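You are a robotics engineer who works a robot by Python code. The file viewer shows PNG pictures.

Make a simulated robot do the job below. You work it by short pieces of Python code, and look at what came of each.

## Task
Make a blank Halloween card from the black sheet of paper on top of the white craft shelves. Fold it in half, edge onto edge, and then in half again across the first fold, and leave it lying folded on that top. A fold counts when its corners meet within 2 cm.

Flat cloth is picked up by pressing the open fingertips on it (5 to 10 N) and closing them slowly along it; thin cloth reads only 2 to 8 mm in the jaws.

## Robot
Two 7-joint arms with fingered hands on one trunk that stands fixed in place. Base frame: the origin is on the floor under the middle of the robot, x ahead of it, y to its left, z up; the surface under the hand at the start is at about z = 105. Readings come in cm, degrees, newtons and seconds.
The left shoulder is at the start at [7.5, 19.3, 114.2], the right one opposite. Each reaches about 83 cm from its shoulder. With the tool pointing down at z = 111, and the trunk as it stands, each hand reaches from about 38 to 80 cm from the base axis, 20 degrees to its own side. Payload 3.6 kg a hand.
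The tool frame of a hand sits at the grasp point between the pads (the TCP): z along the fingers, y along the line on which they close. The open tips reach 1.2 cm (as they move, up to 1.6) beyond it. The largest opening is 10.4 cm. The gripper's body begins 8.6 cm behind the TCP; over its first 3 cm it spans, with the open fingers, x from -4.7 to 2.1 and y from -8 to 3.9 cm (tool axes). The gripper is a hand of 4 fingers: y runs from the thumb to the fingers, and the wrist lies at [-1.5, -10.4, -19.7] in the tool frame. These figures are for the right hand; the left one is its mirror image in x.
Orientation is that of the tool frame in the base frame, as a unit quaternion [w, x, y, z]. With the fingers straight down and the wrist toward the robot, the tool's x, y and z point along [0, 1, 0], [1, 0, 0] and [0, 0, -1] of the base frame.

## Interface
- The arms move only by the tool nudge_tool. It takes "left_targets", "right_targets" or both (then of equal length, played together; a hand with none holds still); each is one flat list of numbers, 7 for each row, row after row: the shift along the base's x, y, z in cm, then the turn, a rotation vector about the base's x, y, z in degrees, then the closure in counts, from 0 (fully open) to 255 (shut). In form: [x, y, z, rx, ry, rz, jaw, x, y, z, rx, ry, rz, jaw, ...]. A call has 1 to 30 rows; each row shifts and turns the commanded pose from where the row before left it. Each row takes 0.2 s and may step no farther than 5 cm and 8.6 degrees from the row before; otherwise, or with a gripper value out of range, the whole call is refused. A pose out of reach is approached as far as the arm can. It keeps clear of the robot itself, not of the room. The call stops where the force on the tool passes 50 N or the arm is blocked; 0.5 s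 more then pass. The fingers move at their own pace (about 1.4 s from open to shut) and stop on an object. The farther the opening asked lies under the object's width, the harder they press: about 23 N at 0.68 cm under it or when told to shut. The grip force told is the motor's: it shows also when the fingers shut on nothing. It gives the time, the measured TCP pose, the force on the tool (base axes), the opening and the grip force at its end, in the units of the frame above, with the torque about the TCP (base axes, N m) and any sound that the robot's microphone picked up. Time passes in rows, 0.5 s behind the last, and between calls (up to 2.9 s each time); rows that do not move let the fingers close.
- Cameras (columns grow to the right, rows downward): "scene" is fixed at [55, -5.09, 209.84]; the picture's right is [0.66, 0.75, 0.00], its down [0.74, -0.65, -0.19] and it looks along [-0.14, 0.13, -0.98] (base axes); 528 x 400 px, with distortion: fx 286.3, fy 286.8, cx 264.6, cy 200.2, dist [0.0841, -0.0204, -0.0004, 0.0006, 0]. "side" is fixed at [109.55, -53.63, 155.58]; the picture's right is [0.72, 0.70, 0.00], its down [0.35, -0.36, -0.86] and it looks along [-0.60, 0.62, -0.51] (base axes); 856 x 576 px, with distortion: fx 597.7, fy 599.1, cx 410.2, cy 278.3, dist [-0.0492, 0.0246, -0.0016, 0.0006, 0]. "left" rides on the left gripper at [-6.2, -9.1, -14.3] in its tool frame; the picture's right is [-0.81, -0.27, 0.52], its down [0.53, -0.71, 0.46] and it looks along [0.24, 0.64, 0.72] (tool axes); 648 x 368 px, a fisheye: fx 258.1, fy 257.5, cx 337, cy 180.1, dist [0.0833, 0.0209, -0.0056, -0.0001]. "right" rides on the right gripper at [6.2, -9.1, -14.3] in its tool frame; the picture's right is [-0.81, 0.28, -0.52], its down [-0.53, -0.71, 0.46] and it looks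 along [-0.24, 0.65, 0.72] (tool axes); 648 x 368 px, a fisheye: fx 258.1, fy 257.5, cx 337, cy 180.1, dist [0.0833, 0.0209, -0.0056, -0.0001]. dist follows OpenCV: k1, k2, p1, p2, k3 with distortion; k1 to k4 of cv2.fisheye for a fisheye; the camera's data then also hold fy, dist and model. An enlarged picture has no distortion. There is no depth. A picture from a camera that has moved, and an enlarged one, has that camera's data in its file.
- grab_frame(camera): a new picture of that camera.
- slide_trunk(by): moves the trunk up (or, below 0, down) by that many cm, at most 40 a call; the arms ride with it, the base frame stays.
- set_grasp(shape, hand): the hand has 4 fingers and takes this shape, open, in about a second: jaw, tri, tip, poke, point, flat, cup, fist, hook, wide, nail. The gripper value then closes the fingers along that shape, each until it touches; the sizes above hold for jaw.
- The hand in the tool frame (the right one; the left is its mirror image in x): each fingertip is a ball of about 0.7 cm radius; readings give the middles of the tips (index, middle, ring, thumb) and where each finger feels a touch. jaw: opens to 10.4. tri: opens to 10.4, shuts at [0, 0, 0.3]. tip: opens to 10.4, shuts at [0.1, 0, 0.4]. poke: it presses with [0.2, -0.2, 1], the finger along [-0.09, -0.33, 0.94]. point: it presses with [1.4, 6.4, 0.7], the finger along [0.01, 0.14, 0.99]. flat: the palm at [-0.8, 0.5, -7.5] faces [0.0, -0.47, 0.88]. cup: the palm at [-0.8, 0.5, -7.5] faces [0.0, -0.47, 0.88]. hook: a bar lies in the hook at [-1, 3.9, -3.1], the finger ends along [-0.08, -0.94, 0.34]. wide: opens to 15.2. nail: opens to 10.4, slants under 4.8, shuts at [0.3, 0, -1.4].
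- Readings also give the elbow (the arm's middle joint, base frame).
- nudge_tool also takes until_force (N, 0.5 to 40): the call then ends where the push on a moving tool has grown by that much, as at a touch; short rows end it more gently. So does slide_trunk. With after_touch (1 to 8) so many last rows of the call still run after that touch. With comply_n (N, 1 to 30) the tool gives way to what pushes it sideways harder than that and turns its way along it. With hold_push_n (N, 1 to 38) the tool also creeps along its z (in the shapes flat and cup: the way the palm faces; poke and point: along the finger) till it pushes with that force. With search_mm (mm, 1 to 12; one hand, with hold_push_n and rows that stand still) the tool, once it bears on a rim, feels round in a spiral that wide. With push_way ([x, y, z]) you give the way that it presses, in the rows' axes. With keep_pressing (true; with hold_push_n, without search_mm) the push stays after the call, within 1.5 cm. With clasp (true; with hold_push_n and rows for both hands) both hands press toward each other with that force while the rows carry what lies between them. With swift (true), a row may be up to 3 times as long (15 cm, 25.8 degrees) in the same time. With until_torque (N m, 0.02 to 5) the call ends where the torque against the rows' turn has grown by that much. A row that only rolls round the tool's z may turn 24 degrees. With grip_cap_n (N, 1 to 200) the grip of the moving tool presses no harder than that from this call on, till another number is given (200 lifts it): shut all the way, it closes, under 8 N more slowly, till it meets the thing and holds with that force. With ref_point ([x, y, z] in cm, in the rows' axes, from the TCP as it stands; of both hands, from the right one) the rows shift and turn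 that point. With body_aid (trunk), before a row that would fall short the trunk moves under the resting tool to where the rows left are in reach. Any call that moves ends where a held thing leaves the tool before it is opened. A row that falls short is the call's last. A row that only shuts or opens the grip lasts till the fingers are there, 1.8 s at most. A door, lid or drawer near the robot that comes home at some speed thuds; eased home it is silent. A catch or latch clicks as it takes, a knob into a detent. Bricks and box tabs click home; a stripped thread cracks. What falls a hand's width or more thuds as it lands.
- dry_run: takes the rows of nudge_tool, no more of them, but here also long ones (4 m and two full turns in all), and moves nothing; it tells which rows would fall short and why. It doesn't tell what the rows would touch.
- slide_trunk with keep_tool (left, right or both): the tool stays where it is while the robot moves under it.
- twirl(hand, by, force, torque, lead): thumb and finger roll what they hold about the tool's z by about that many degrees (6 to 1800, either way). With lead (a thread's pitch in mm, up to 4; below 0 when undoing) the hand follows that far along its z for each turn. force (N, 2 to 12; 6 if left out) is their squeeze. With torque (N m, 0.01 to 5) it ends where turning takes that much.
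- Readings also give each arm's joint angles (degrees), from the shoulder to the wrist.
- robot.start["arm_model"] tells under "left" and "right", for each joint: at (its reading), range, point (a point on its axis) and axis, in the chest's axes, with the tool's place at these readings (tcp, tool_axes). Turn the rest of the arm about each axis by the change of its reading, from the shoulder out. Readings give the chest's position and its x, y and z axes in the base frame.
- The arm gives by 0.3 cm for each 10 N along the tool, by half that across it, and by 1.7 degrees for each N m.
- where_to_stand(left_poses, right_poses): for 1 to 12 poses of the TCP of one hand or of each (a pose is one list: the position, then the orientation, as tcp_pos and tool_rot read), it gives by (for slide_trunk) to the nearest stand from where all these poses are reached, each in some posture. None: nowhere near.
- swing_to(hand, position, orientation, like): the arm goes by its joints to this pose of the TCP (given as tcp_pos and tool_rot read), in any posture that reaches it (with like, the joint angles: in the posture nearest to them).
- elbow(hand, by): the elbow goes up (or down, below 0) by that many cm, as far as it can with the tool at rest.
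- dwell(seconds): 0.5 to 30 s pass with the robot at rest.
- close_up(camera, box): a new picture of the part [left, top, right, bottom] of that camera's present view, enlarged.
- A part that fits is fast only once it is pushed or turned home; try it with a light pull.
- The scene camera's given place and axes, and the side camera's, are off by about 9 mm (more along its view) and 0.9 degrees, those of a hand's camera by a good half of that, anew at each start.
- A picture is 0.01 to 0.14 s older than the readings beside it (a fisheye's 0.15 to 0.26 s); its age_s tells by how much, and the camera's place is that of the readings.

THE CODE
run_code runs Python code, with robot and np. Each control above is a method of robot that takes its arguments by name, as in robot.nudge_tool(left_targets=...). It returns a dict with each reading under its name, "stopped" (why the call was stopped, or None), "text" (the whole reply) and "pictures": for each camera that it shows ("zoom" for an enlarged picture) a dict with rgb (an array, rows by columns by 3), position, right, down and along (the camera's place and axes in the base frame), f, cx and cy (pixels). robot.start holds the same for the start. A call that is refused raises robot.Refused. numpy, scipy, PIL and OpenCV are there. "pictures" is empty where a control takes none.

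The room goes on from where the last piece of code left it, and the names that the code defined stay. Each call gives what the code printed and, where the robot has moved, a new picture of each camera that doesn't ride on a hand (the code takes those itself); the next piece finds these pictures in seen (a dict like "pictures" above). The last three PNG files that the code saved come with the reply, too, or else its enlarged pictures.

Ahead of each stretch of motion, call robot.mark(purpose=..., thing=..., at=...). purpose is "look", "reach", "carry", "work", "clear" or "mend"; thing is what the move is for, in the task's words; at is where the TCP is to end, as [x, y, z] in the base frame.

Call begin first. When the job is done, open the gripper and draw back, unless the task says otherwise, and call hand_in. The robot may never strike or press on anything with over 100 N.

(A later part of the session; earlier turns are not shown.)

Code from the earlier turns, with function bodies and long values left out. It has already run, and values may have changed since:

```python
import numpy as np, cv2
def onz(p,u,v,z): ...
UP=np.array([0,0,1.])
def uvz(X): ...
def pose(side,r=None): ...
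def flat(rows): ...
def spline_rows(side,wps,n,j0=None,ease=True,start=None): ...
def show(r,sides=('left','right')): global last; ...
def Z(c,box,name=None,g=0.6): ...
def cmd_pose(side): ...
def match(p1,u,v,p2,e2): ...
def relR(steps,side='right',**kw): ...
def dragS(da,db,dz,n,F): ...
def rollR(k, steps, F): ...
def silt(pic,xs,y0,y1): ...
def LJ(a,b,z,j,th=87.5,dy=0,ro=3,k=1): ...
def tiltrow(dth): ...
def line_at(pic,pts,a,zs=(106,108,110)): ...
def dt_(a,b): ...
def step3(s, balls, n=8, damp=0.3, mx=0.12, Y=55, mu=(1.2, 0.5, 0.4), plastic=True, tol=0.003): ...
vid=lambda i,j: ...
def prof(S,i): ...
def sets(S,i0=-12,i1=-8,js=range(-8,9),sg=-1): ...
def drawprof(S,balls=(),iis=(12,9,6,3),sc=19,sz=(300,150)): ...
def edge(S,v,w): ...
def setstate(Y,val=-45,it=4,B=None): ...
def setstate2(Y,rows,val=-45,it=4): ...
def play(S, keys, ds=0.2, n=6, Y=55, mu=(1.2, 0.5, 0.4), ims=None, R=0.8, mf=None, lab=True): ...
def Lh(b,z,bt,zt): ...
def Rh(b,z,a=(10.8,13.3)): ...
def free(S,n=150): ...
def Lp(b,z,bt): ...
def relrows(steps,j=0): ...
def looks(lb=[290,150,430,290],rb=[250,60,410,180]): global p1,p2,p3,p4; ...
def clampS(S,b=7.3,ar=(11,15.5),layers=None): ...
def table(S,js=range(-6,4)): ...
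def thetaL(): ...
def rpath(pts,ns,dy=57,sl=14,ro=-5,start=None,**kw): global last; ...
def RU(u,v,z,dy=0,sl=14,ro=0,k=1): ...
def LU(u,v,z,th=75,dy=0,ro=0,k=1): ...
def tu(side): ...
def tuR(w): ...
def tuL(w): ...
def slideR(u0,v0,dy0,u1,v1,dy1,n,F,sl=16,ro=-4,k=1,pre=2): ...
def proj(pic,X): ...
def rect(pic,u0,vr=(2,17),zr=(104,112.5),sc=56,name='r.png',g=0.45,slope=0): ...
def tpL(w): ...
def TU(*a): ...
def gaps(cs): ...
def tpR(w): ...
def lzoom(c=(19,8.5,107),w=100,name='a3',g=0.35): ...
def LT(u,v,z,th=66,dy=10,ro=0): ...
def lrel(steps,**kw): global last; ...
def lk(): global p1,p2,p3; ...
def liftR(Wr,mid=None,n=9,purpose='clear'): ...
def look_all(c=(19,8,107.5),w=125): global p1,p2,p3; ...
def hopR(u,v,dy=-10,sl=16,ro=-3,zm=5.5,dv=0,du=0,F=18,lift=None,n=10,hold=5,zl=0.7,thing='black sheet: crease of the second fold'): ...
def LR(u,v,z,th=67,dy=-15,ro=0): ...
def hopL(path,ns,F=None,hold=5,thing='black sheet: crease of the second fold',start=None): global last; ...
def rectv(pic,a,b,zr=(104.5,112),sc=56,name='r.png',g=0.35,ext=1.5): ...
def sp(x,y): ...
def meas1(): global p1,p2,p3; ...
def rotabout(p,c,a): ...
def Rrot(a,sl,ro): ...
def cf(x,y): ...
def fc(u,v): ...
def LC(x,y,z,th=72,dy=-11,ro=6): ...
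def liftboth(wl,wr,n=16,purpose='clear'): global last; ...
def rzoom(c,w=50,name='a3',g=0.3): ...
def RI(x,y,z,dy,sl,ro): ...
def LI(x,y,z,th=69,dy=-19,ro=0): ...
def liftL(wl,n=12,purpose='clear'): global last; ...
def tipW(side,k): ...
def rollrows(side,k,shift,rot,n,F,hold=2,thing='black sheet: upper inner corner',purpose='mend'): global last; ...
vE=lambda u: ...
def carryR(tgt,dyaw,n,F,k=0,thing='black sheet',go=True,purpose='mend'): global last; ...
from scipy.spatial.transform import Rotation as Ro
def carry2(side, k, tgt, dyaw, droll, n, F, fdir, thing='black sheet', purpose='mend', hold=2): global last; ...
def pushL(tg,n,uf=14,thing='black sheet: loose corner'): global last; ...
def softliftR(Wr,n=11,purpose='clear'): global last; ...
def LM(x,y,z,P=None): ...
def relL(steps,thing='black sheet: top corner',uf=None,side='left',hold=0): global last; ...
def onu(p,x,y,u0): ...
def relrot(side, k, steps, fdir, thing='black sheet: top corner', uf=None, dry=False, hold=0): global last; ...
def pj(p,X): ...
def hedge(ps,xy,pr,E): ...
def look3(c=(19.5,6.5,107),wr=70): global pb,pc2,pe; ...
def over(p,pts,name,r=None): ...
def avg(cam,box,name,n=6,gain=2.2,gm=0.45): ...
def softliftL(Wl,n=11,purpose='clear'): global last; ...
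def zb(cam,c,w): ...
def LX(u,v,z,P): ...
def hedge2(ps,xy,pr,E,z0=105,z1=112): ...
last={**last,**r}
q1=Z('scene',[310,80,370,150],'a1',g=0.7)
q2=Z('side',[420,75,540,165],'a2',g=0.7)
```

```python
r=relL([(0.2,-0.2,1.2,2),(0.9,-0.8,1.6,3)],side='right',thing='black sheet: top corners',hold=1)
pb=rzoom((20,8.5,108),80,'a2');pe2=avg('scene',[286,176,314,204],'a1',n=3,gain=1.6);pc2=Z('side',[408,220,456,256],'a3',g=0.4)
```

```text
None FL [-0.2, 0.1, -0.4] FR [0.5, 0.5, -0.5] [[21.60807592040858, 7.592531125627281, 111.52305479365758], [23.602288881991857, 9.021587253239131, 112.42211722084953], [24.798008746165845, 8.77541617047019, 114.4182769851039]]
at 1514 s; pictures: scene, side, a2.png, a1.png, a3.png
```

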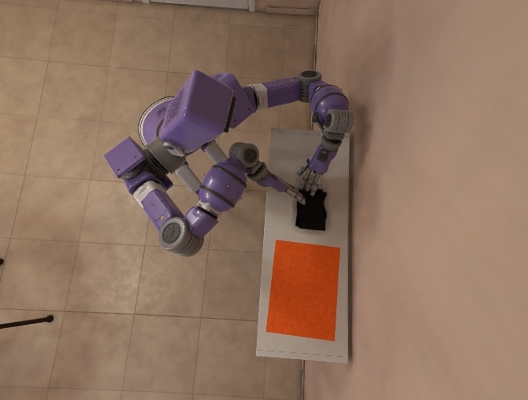

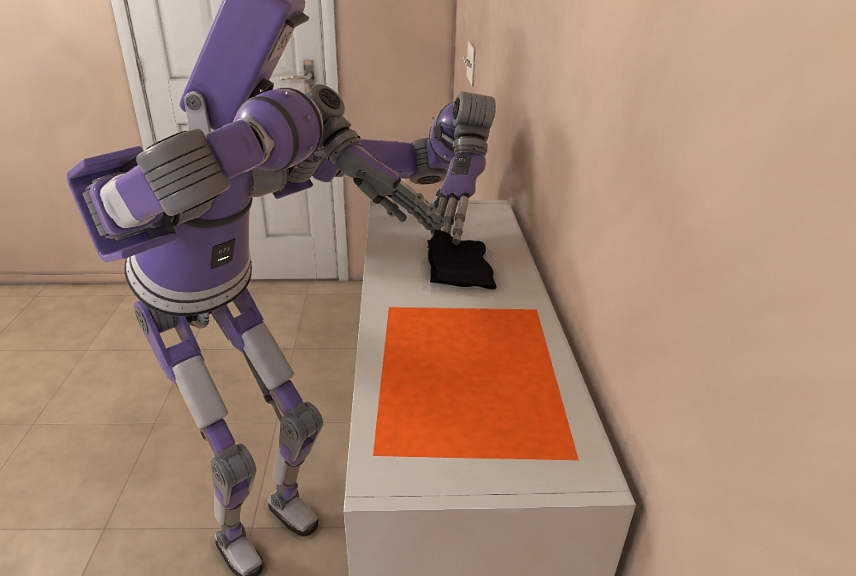

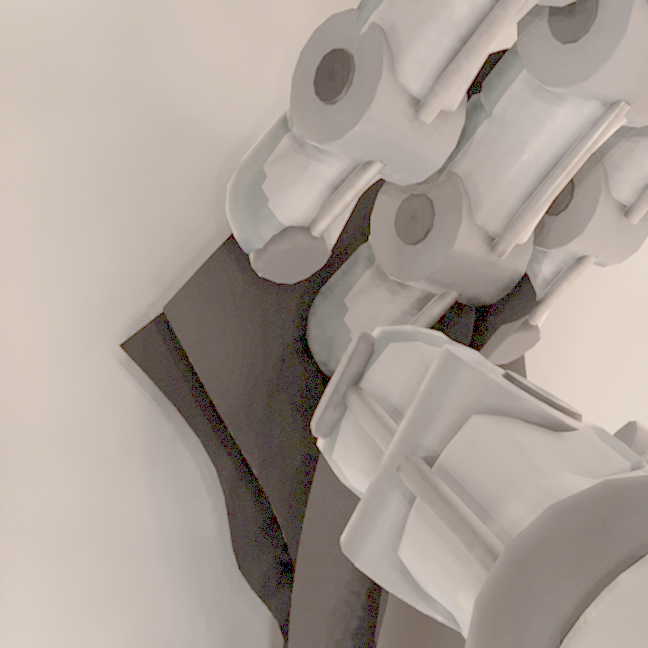

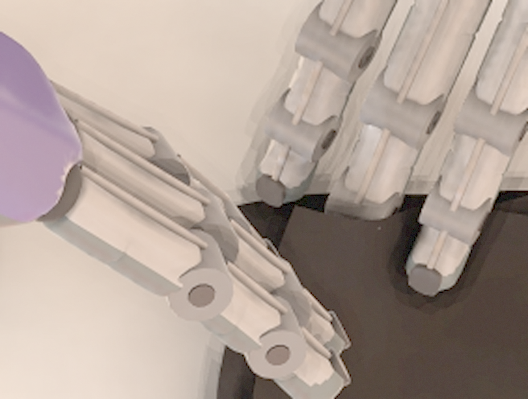

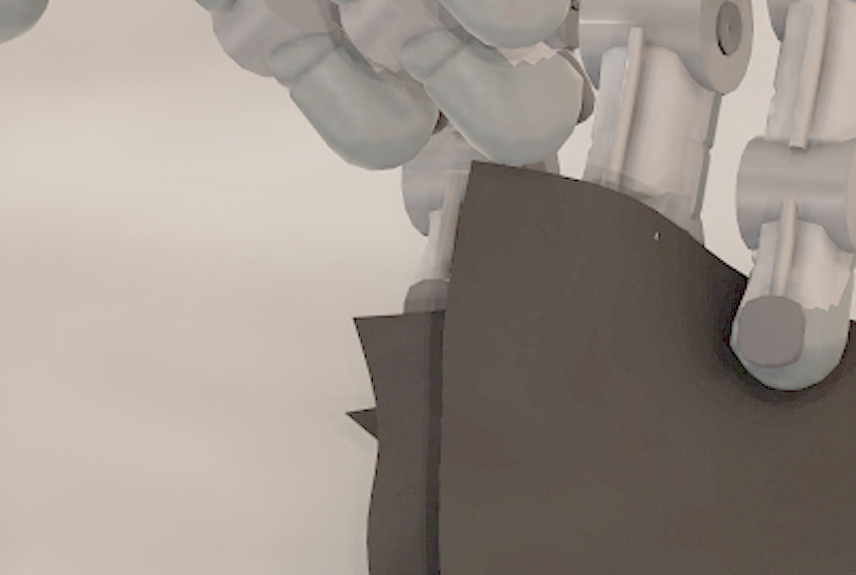

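```python
print('D',TU((pc2,472,160),(pe2,294,207)))
eD=np.array([(472,160),(530,168),(590,181),(640,200),(700,242),(745,278)],float)
for xy in [(320,213),(350,218),(380,219),(405,209)]: print('Dleft',xy,hedge2(pe2,xy,pc2,eD))
eF=np.array([(472,160),(460,225),(450,280),(444,330),(441,400),(440,575)],float)
for xy in [(287,228),(280,247),(256,375),(253,395)]: print('Dfront',xy,hedge2(pe2,xy,pc2,eF))
print('C',TU((pb,120,346),(pc2,345,412)),'B',uvz(onz(pb,162,313,106.0)))
print('A',[onu(pc2,352,318,u) for u in (20.3,20.6,20.9)])
print('nail',TU((pb,287,254),(pe2,270,190)))
p1=avg('side',[405,220,510,295],'a2',n=3,gain=2.0);pS=avg('scene',[280,176,336,232],'a1',n=3,gain=1.8)
```

```text
D (array([ 19.93,   8.76, 109.89]), array([0.02, 0.02]))
Dleft (320, 213) (array([ 20.05,   9.42, 109.82]), np.float64(1.0))
Dleft (350, 218) (array([ 20.11,  10.19, 109.64]), np.float64(0.4))
Dleft (380, 219) (array([ 20.01,  11.  , 109.16]), np.float64(0.0))
Dleft (405, 209) (array([ 19.58,  11.73, 108.4 ]), np.float64(0.2))
Dfront (287, 228) (array([ 20.42,   8.63, 109.7 ]), np.float64(0.1))
Dfront (280, 247) (array([ 20.83,   8.5 , 109.34]), np.float64(0.0))
Dfront (256, 375) (array([ 23.94,   8.  , 108.66]), np.float64(0.1))
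Dfront (253, 395) (array([ 24.39,   7.96, 108.36]), np.float64(0.3))
C (array([ 19.44,   7.21, 106.17]), array([0.18, 0.18])) B [ 19.47   8.11 106.  ]
A [array([ 20.3 ,   7.3 , 108.03]), array([ 20.6 ,   7.27, 108.18]), array([ 20.9 ,   7.24, 108.33])]
nail (array([ 18.95,   8.47, 107.66]), array([0.06, 0.06]))
at 1514 s; pictures: a2.png, a1.png
```

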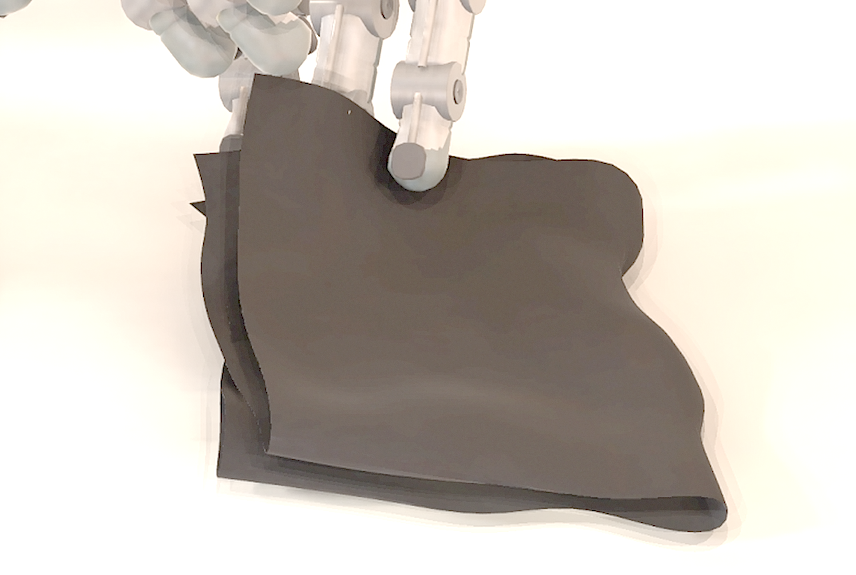

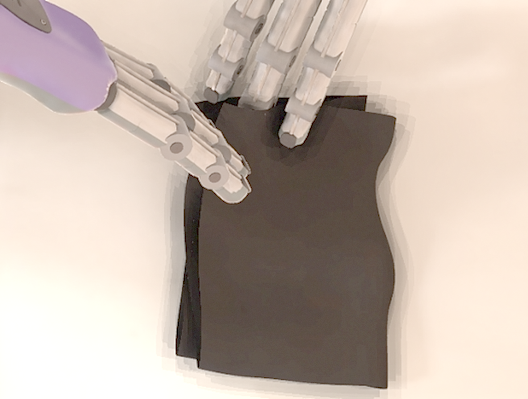

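```python
PQ2=(-12,28,-38)
Ws=[RU(27.5,9.6,5.6,-13,29,-44,0),RU(30.8,10.6,3.6,*PQ2,0),RU(30.9,10.6,1.0,*PQ2,0)]
print(tuR(Ws[-1]))
rows=spline_rows('right',Ws,10,j0=0,start=cmd_pose('right'))
t=robot.dry_run(right_targets=flat(rows))['text'][:21];print(t)
PF=(96,-31,-11)
w=LU(21.4,8.9,2.0,*PF,1)
print(tuL(w),'wrist',uvz(w[0]+w[1]@np.array([1.5,-10.4,-19.7])).round(1),'palm',uvz(w[0]+w[1]@np.array([0.8,0.5,-7.5])).round(1),'cam',uvz(w[0]+w[1]@np.array([-6.2,-9.1,-14.3])).round(1))
print(tuL(cmd_pose('left')))
rl=spline_rows('left',[w],8,j0=0,start=cmd_pose('left'));print(robot.dry_run(left_targets=flat(rl))['text'][:200].split('\n')[0])
```

```text
[[30.9, 10.6, 106.0], [33.1, 11.8, 106.7], [34.7, 11.3, 108.4], [27.7, 6.4, 106.8]]
every row is in reach
[[19.4, 7.3, 107.4], [21.4, 8.9, 107.0], [21.7, 11.0, 108.0], [14.8, 6.3, 109.9]] wrist [  5.3  15.  128.5] palm [ 13.2  12.2 114.4] cam [  2.    9.3 121.7]
[[18.4, 9.0, 107.2], [20.4, 10.6, 107.0], [20.7, 12.7, 107.9], [13.4, 8.1, 109.1]]
every row is in reach
at 1514 s; pictures: scene, side
```

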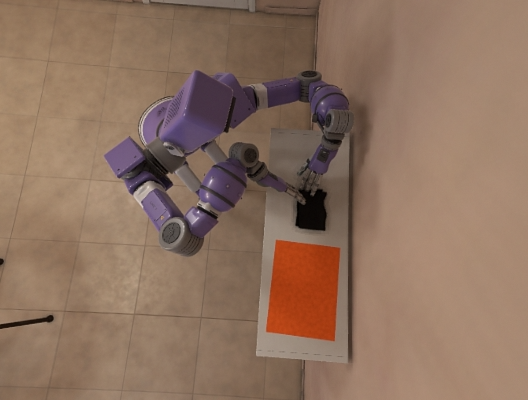

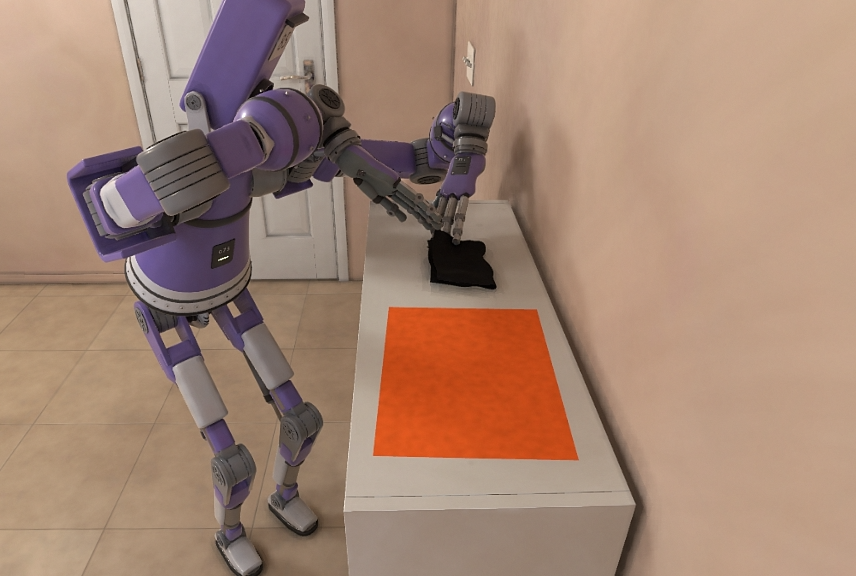

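```python
for PF in [(68,-31,-13),(64,-33,-12)]:
    w=LU(21.3,8.9,2.0,*PF,1)
    print(tuL(w),'wrist',uvz(w[0]+w[1]@np.array([1.5,-10.4,-19.7])).round(1),'palm',uvz(w[0]+w[1]@np.array([0.8,0.5,-7.5])).round(1),'cam',uvz(w[0]+w[1]@np.array([-6.2,-9.1,-14.3])).round(1))
    rl=spline_rows('left',[w],8,j0=0,start=cmd_pose('left'));print(robot.dry_run(left_targets=flat(rl))['text'][:200].split('\n')[0])
```

```text
[[19.1, 7.5, 106.9], [21.3, 8.9, 107.0], [21.5, 11.1, 107.6], [13.8, 7.3, 107.4]] wrist [ -0.9  20.4 118.5] palm [ 11.3  14.1 109.6] cam [ -2.1  13.4 112.3]
every row is in reach
[[19.1, 7.6, 106.8], [21.3, 8.9, 107.0], [21.6, 11.2, 107.5], [13.7, 7.6, 107.1]] wrist [ -0.8  22.  116.7] palm [ 11.5  14.7 108.9] cam [ -2.1  14.7 110.8]
every row is in reach
at 1514 s; pictures: scene, side
```

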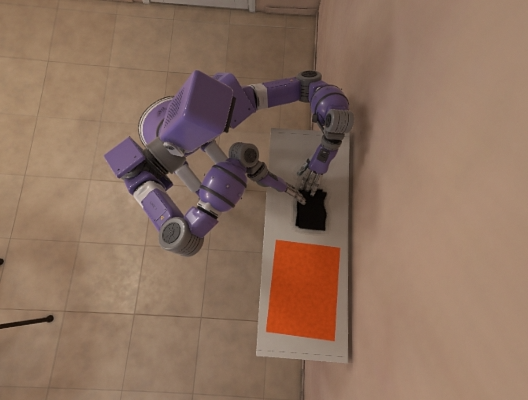

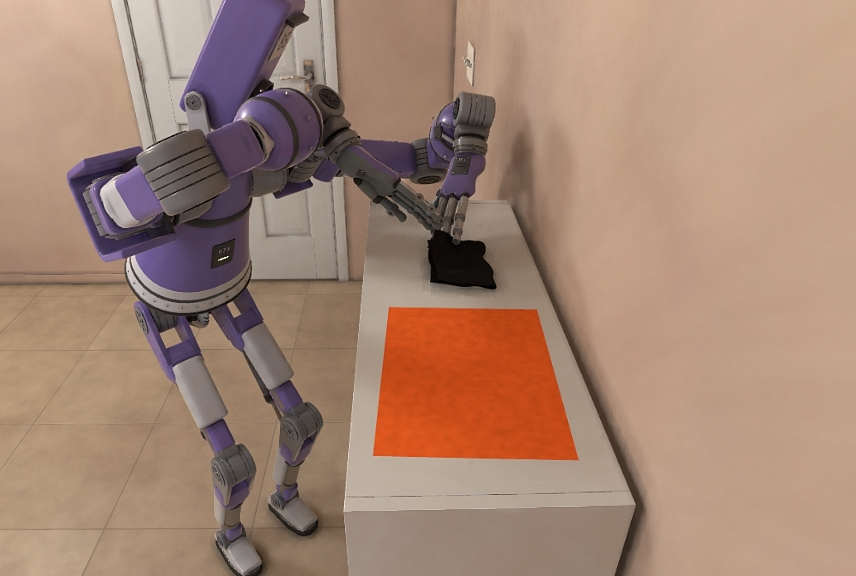

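```python
robot.mark(purpose='mend',thing='black sheet',at=Ws[-1][0].round(1).tolist())
r=robot.nudge_tool(right_targets=flat(rows));last={**last,**r};print(r['stopped'],r['right_contact_force'])
r=robot.nudge_tool(right_targets=[0]*7*6,hold_push_n=4,push_way=[0,0,-1],keep_pressing=True);show(r,('right',))
pe2=avg('scene',[280,176,336,232],'a1',n=2,gain=1.8);pc2=Z('side',[408,220,456,256],'a3',g=0.4)
```

```text
None [-0.3, -0.2, 0.4]
t 1518.0 stopped None
right tcp uvz [ 34.14   1.3  105.12] F [0.0, 0.0, 2.7] T [0.23, -0.11, 0.03] gap 0.0 grip 0.1 q [130.6, 19.0, -85.5, 110.2, 59.2, -84.6, 27.5] elbow [ 43.84 -30.8  120.31]
   tips [[30.99, 10.77, 105.85], [33.11, 11.98, 106.43], [34.66, 11.48, 108.12], [27.75, 6.55, 106.42]]
  | left_mean force: [0.2, -0.19, 0.18]
  | right_mean force: [-0.14, 0.25, 1.49]
  | right_still pressing with: 4
  | right joints allow a turn about the tool's z of: [130.0, -130.0]
  | chest position: [5.65, -0.03, 115.58]
at 1518 s; pictures: scene, side, a1.png, a3.png
```

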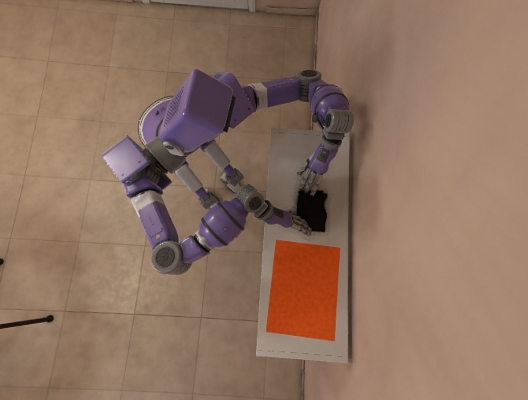

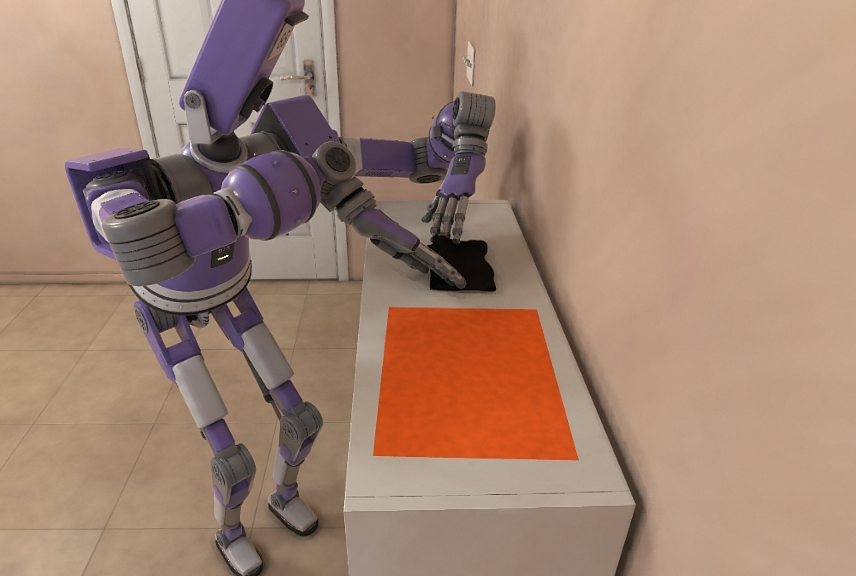

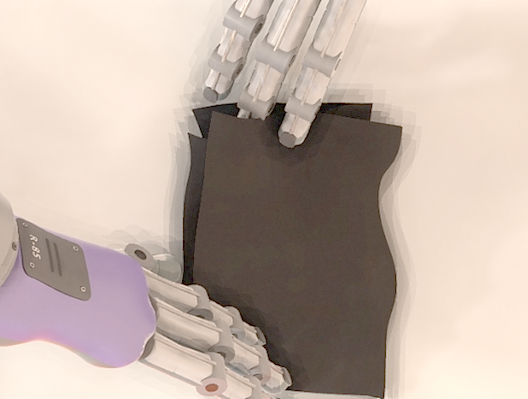

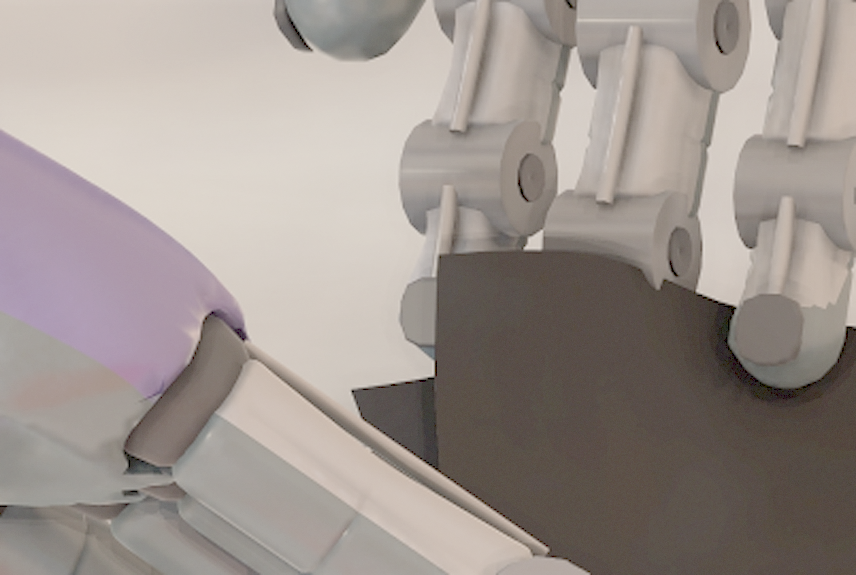

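```python
pb=avg('right',zb('right',(21,9,107.3),60),'a2',n=4,gain=2.0,gm=0.42)
pe2=avg('scene',[290,180,314,204],'a1',n=3,gain=1.8)
print(uvz(pb['position']),tu('right'))
```

```text
[ 22.37  -8.09 114.39] [[31.0, 10.8, 105.8], [33.1, 12.0, 106.4], [34.7, 11.5, 108.1], [27.7, 6.6, 106.4]]
at 1518 s; pictures: a2.png, a1.png
```

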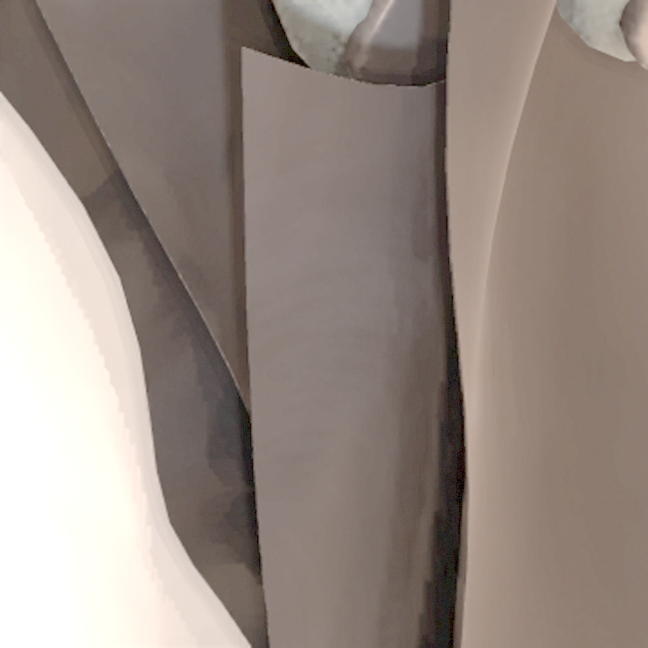

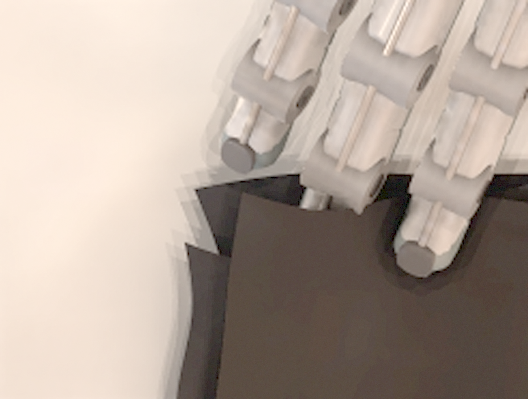

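```python
bx=zb('right',(21,9,107.3),60);print(bx)
cx=(bx[0]+bx[2])//2
pb=avg('right',[cx-30,0,cx+30,24],'a2',n=4,gain=2.0,gm=0.42)
print('A',TU((pc2,351,390),(pe2,187,243)),'D',TU((pc2,440,255),(pe2,241,193)))
print('B',uvz(onz(pe2,194,189,105.6)))
eA=np.array([(351,390),(435,378)],float)
print(hedge2(pe2,(228,256),pc2,eA))
eD=np.array([(440,255),(520,251),(590,254),(650,275),(730,305)],float)
for xy in [(270,202),(300,208),(335,210),(365,205),(395,196)]: print('Dleft',xy,hedge2(pe2,xy,pc2,eD))
```

```text
[306, 0, 366, 20]
A (array([ 20.93,   7.3 , 107.39]), array([0.06, 0.06])) D (array([ 20.07,   8.38, 108.72]), array([0.01, 0.01]))
B [ 19.33   7.7  105.6 ]
(array([ 21.27,   8.23, 107.7 ]), np.float64(1.0))
Dleft (270, 202) (array([ 20.28,   9.  , 108.84]), np.float64(0.7))
Dleft (300, 208) (array([ 20.41,   9.64, 108.9 ]), np.float64(0.3))
Dleft (335, 210) (array([ 20.4 ,  10.42, 108.72]), np.float64(0.2))
Dleft (365, 205) (array([ 20.18,  11.13, 108.32]), np.float64(0.5))
Dleft (395, 196) (array([ 19.87,  11.85, 107.86]), np.float64(0.5))
at 1518 s; pictures: a2.png
```

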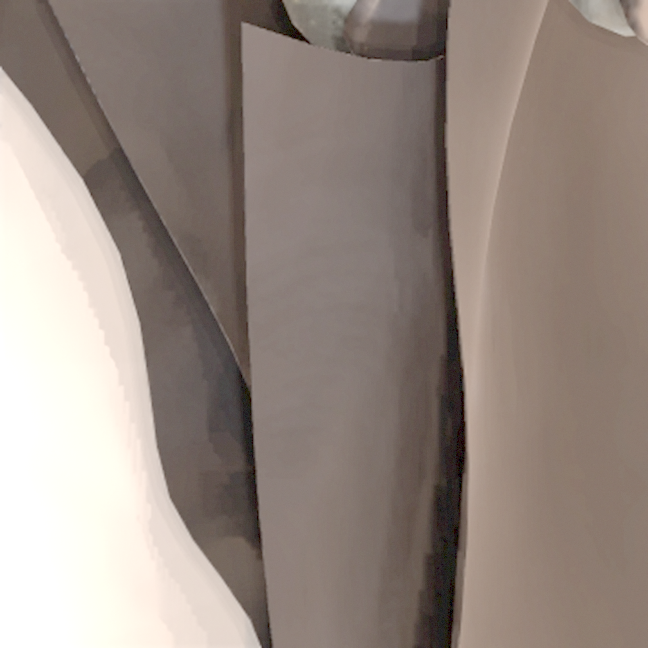

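```python
R0=cmd_pose('right')[1];R1=RU(30.9,10.6,1.0,3,35,-40,0)[1]
print(tuR(RU(30.9,10.6,0.8,3,35,-40,0)))
rv=np.degrees(Ro.from_matrix(R1@R0.T).as_rotvec());print(rv)
r=rollrows('right',0,(0,0,0),rv,4,4,hold=1,thing='black sheet')
PF=(68,-37,-13)
Ws=[LU(20.5,9.3,1.9,78,-31,-14,1),LU(20.8,8.1,1.75,72,-35,-14,1)]
print(uvz(LU(21.65,8.35,2.0,*PF,1)[0]+LU(21.65,8.35,2.0,*PF,1)[1]@np.array([1.5,-10.4,-19.7])).round(1),tuL(LU(21.65,8.35,1.45,*PF,1)))
ok=hopL(Ws,[3,3],thing='black sheet: top corners')
pe2=avg('scene',[284,178,316,210],'a1',n=3,gain=1.8);pc2=Z('side',[400,222,448,258],'a3',g=0.4)
```

```text
[[30.9, 10.6, 105.8], [32.7, 12.4, 106.3], [34.3, 12.6, 108.1], [29.0, 5.8, 107.1]]
[-6.44  4.08 15.69]
t 1519.5 stopped None
right tcp uvz [ 36.6    2.46 105.96] F [0.2, -2.1, 5.9] T [0.6, -0.09, -0.1] gap 0.0 grip 0.2 q [130.2, 21.2, -83.2, 102.2, 69.1, -77.2, 2.0] elbow [ 44.07 -32.24 120.42]
   tips [[30.81, 11.02, 105.73], [32.76, 12.57, 106.02], [34.34, 12.7, 107.74], [29.01, 5.96, 106.65]]
  | right_still pressing with: 4
  | right joints allow a turn about the tool's z of: [150.0, -110.0]
  | chest position: [5.65, -0.05, 115.58]
cop [ 30.58  11.19 105.05]
[  1.  22. 119.] [[19.3, 7.2, 106.4], [21.6, 8.3, 106.4], [22.1, 10.6, 107.1], [14.0, 7.5, 107.0]]
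None [0.2, 0.0, 0.8] [[18.5, 7.0, 106.9], [20.8, 8.2, 106.9], [21.2, 10.4, 107.7], [13.2, 6.9, 107.7]]
at 1522 s; pictures: scene, side, a1.png, a3.png
```

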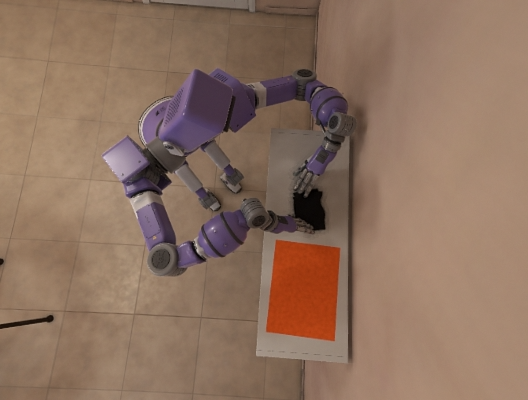

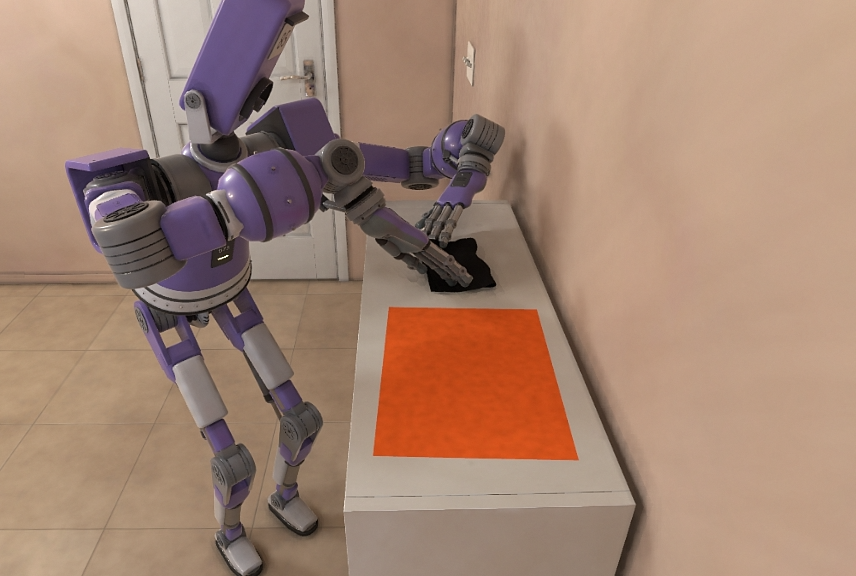

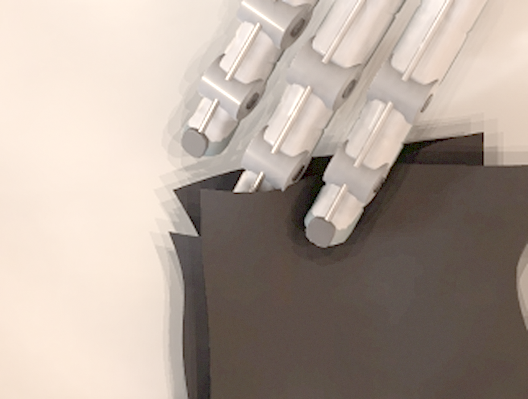

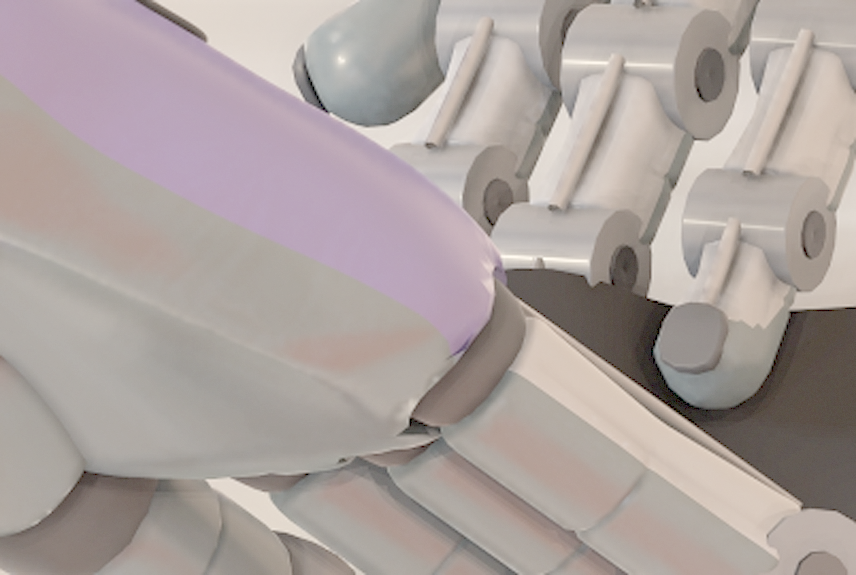

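```python
print('D',uvz(onz(pe2,200,189,108.2)),'A',uvz(onz(pe2,168,232,106.9)),uvz(onz(pe2,200,238,107.3)),'B',uvz(onz(pe2,173,190,105.5)))
print('Dleft',[uvz(onz(pe2,*xy,z)).round(2) for xy,z in [((250,194),108.1),((290,188),107.7),((400,167),106.8),((520,166),106.8)]])
print('Dfront',[uvz(onz(pe2,*xy,z)).round(2) for xy,z in [((203,260),108),((211,390),107.3)]])
print('ring nail',TU((pe2,320,231),(pc2,693,336)),'index nail',uvz(onz(pe2,195,141,107.3)))
bx=zb('right',(21.3,7,107.3),60);print(bx)
cx=(bx[0]+bx[2])//2
pb=avg('right',[cx-40,0,cx+40,40],'a2',n=2,gain=2.0,gm=0.42)
```

```text
D [ 20.58   6.4  108.2 ] A [ 21.6    5.61 106.9 ] [ 21.84   6.5  107.3 ] B [ 20.06   5.87 105.5 ]
Dleft [array([ 20.67,   7.85, 108.1 ]), array([ 20.38,   9.04, 107.7 ]), array([ 19.48,  12.35, 106.8 ]), array([ 19.36,  15.84, 106.8 ])]
Dfront [array([ 22.61,   6.52, 108.  ]), array([ 26.26,   6.85, 107.3 ])]
ring nail (array([ 21.68,   9.84, 108.02]), array([0.03, 0.03])) index nail [ 18.97   6.33 107.3 ]
[305, 0, 365, 17]
at 1522 s; pictures: a2.png
```

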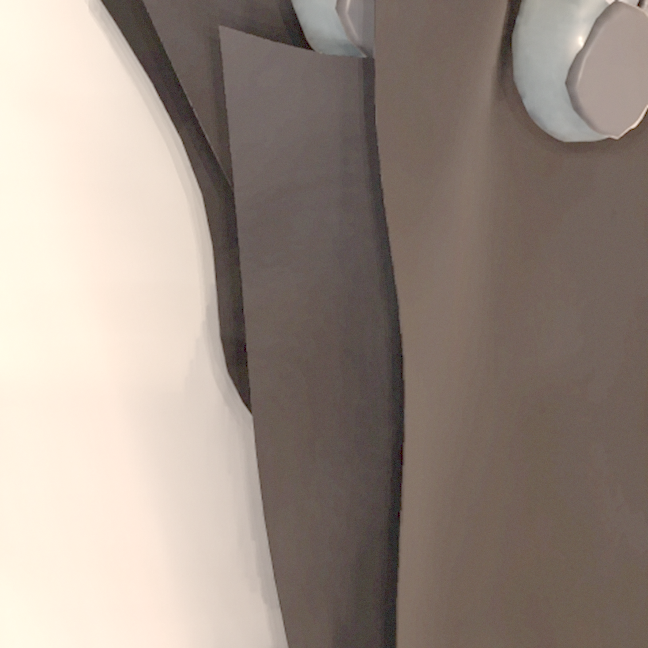

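```python
PF=(68,-36,-13)
Ws=[LU(20.9,8.2,1.3,70,-35,-16,1),LU(21.9,8.75,1.35,68,-36,-15,1),LU(21.9,8.75,2.0,*PF,1)]
ok=hopL(Ws,[2,4,2],thing='black sheet: top corners')
pe2=avg('scene',[284,178,316,210],'a1',n=3,gain=1.8);pc2=Z('side',[400,222,448,258],'a3',g=0.4)
pb=avg('right',[cx-40,0,cx+40,40],'a2',n=2,gain=2.0,gm=0.42)
```

```text
None [-0.1, -0.3, -0.1] [[19.6, 7.5, 107.0], [21.9, 8.6, 107.0], [22.4, 10.8, 107.8], [14.3, 7.6, 107.5]]
at 1524 s; pictures: scene, side, a1.png, a3.png, a2.png
```

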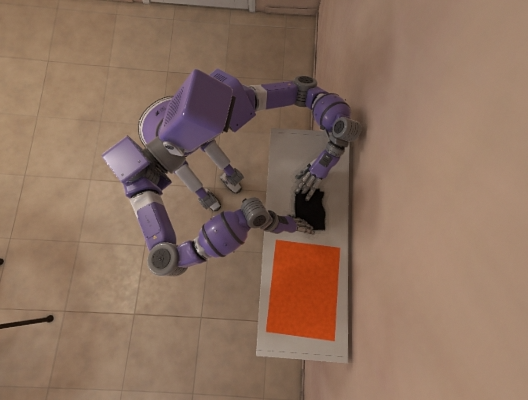

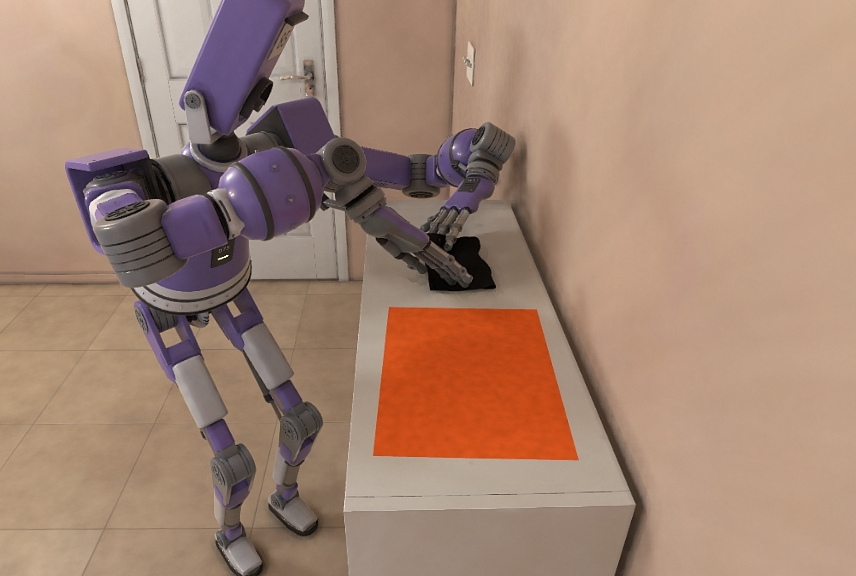

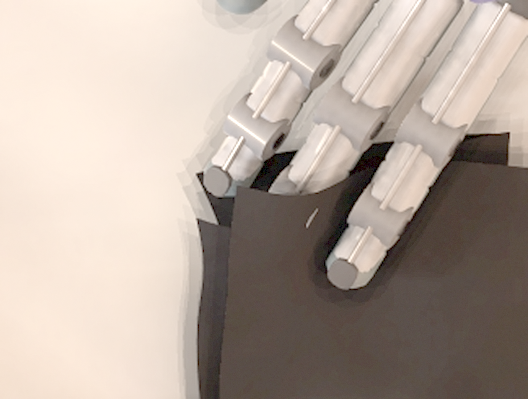

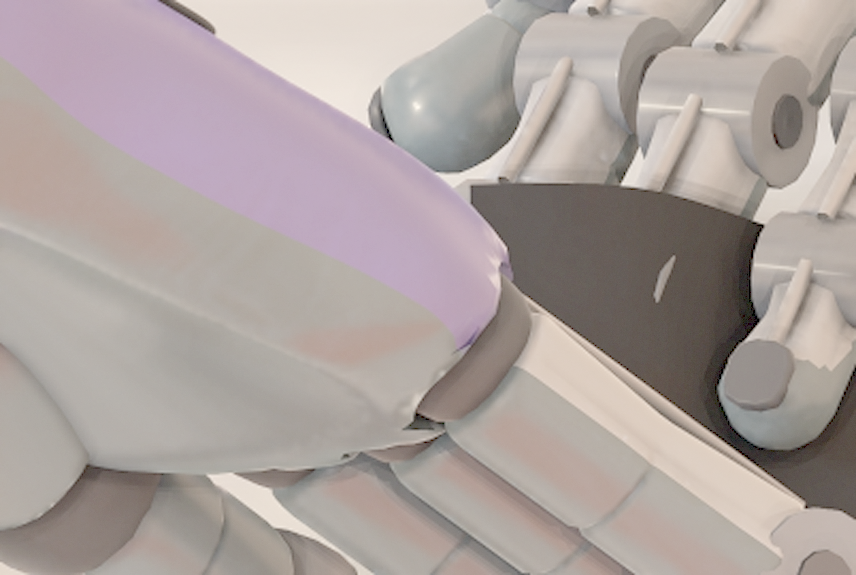

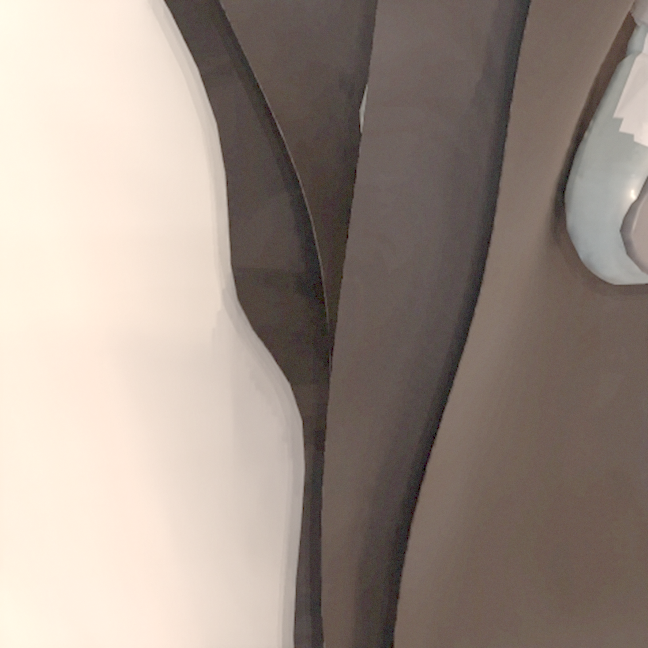

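```python
print('D',TU((pe2,236,186),(pc2,470,185)),'ring nail',TU((pe2,343,274),(pc2,758,375)),'index nail',uvz(onz(pe2,216,181,107.35)))
PQ=(-22,30,-52)
w=RU(21.9,7.0,6.0,*PQ,0);print(tuR(w))
p,R=pose('right');st=cmd_pose('right');dz=p[2]-st[0][2]
rows=[[0,0,max(dz,0)/2+0.08,0,0,0,0]]*2+[[0,0,0.2,0,0,0,0]]*2+[[0,0,0.3,0,0,0,0],[0,0,0.45,0,0,0,0],[0,0,0.6,0,0,0,0]]
s2=(st[0]+UP*sum(r[2] for r in rows),st[1])
wm=RU(26,8.3,6.6,-12,32,-47,0)
rows+=spline_rows('right',[(s2[0]+UP*2.2,st[1],0),wm,w],11,j0=0,start=s2)
t=robot.dry_run(right_targets=flat(rows))['text'][:21];print(t)
if t.startswith('every'):
    robot.mark(purpose='mend',thing='black sheet: top corners',at=w[0].round(1).tolist())
    r=robot.nudge_tool(right_targets=flat(rows+[[0]*7]));last={**last,**r};print(r['stopped'],r['right_contact_force'],tu('right'))
pb=rzoom((21,7.3,108),80,'a2');pe2=avg('scene',[284,178,316,210],'a1',n=3,gain=1.8);pc2=Z('side',[400,222,448,258],'a3',g=0.4)
```

```text
D (array([ 20.77,   7.25, 109.63]), array([0.03, 0.03])) ring nail (array([ 22.94,  10.47, 108.13]), array([0.04, 0.04])) index nail [ 20.15   6.94 107.35]
[[21.9, 7.0, 111.0], [24.0, 8.2, 112.0], [25.2, 7.8, 114.0], [18.4, 3.0, 111.5]]
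every row is in reach
None [-0.2, -0.5, 0.4] [[21.9, 6.9, 111.0], [24.0, 8.2, 112.0], [25.2, 7.8, 114.0], [18.4, 3.0, 111.5]]
at 1528 s; pictures: scene, side, a2.png, a1.png, a3.png
```

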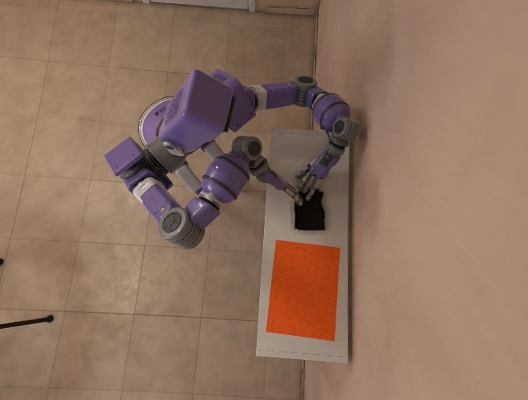

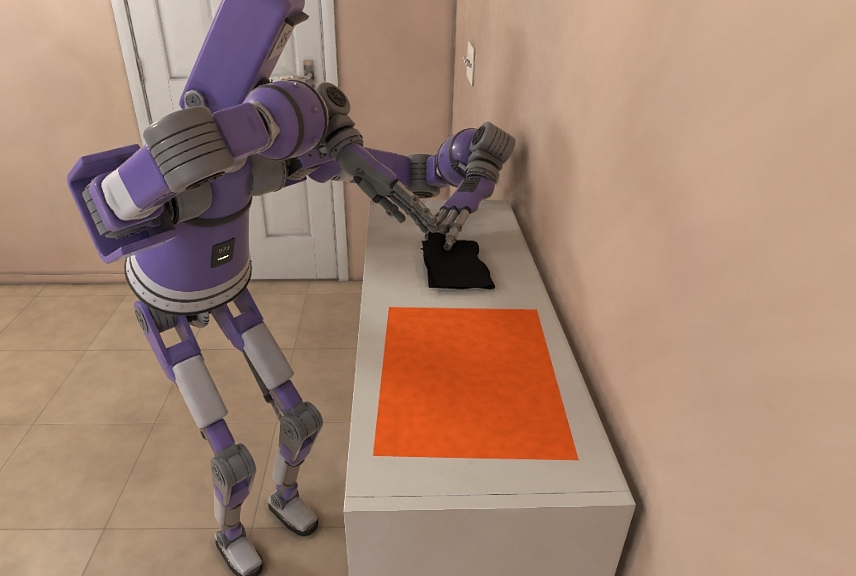

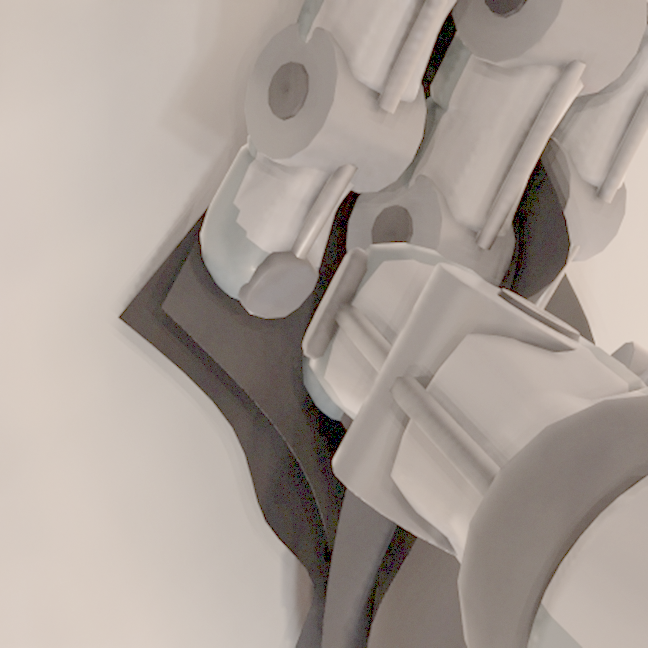

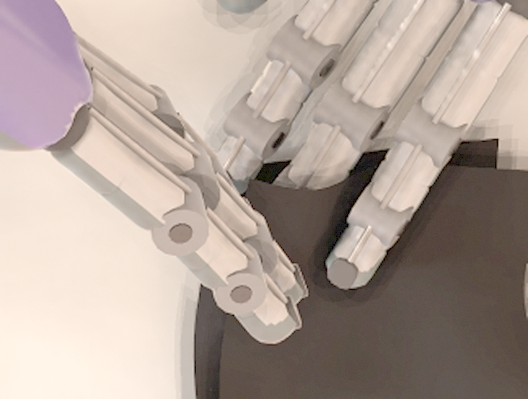

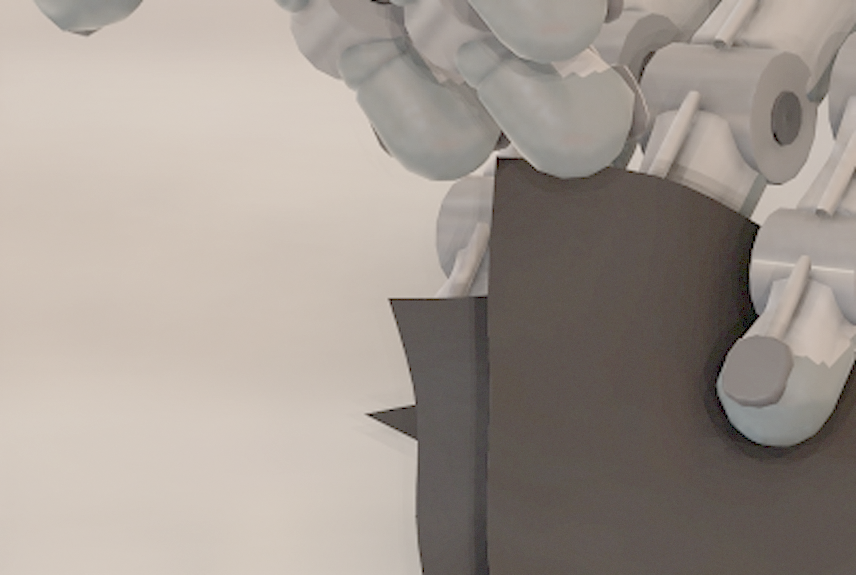

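```python
print('D',TU((pe2,247,179),(pc2,497,157)))
Ws=[RU(21.65,7.7,5.2,*PQ,0),RU(21.5,7.55,4.3,*PQ,0),RU(21.35,7.25,3.5,*PQ,0),RU(21.3,7.15,2.95,*PQ,0)]
rows=spline_rows('right',Ws,8,j0=0,start=cmd_pose('right'),ease=False)
t=robot.dry_run(right_targets=flat(rows))['text'][:21];print(t)
robot.mark(purpose='mend',thing='black sheet: top corners',at=Ws[-1][0].round(1).tolist())
r=robot.nudge_tool(right_targets=flat(rows+[[0]*7]),until_force=3);last={**last,**r};print(r['stopped'],r['right_contact_force'],r['left_contact_force'],tu('right'))
pb=rzoom((21,7.3,107.5),80,'a2');pe2=avg('scene',[284,178,316,210],'a1',n=3,gain=1.8);pc2=Z('side',[400,222,448,258],'a3',g=0.4)
```

```text
D (array([ 20.62,   7.56, 109.92]), array([0., 0.]))
every row is in reach
None [-0.3, -0.1, 1.4] [-0.7, -1.0, -2.5] [[21.3, 7.4, 108.1], [23.2, 8.5, 109.0], [24.4, 8.0, 111.0], [17.6, 3.3, 108.4]]
at 1531 s; pictures: scene, side, a2.png, a1.png, a3.png
```

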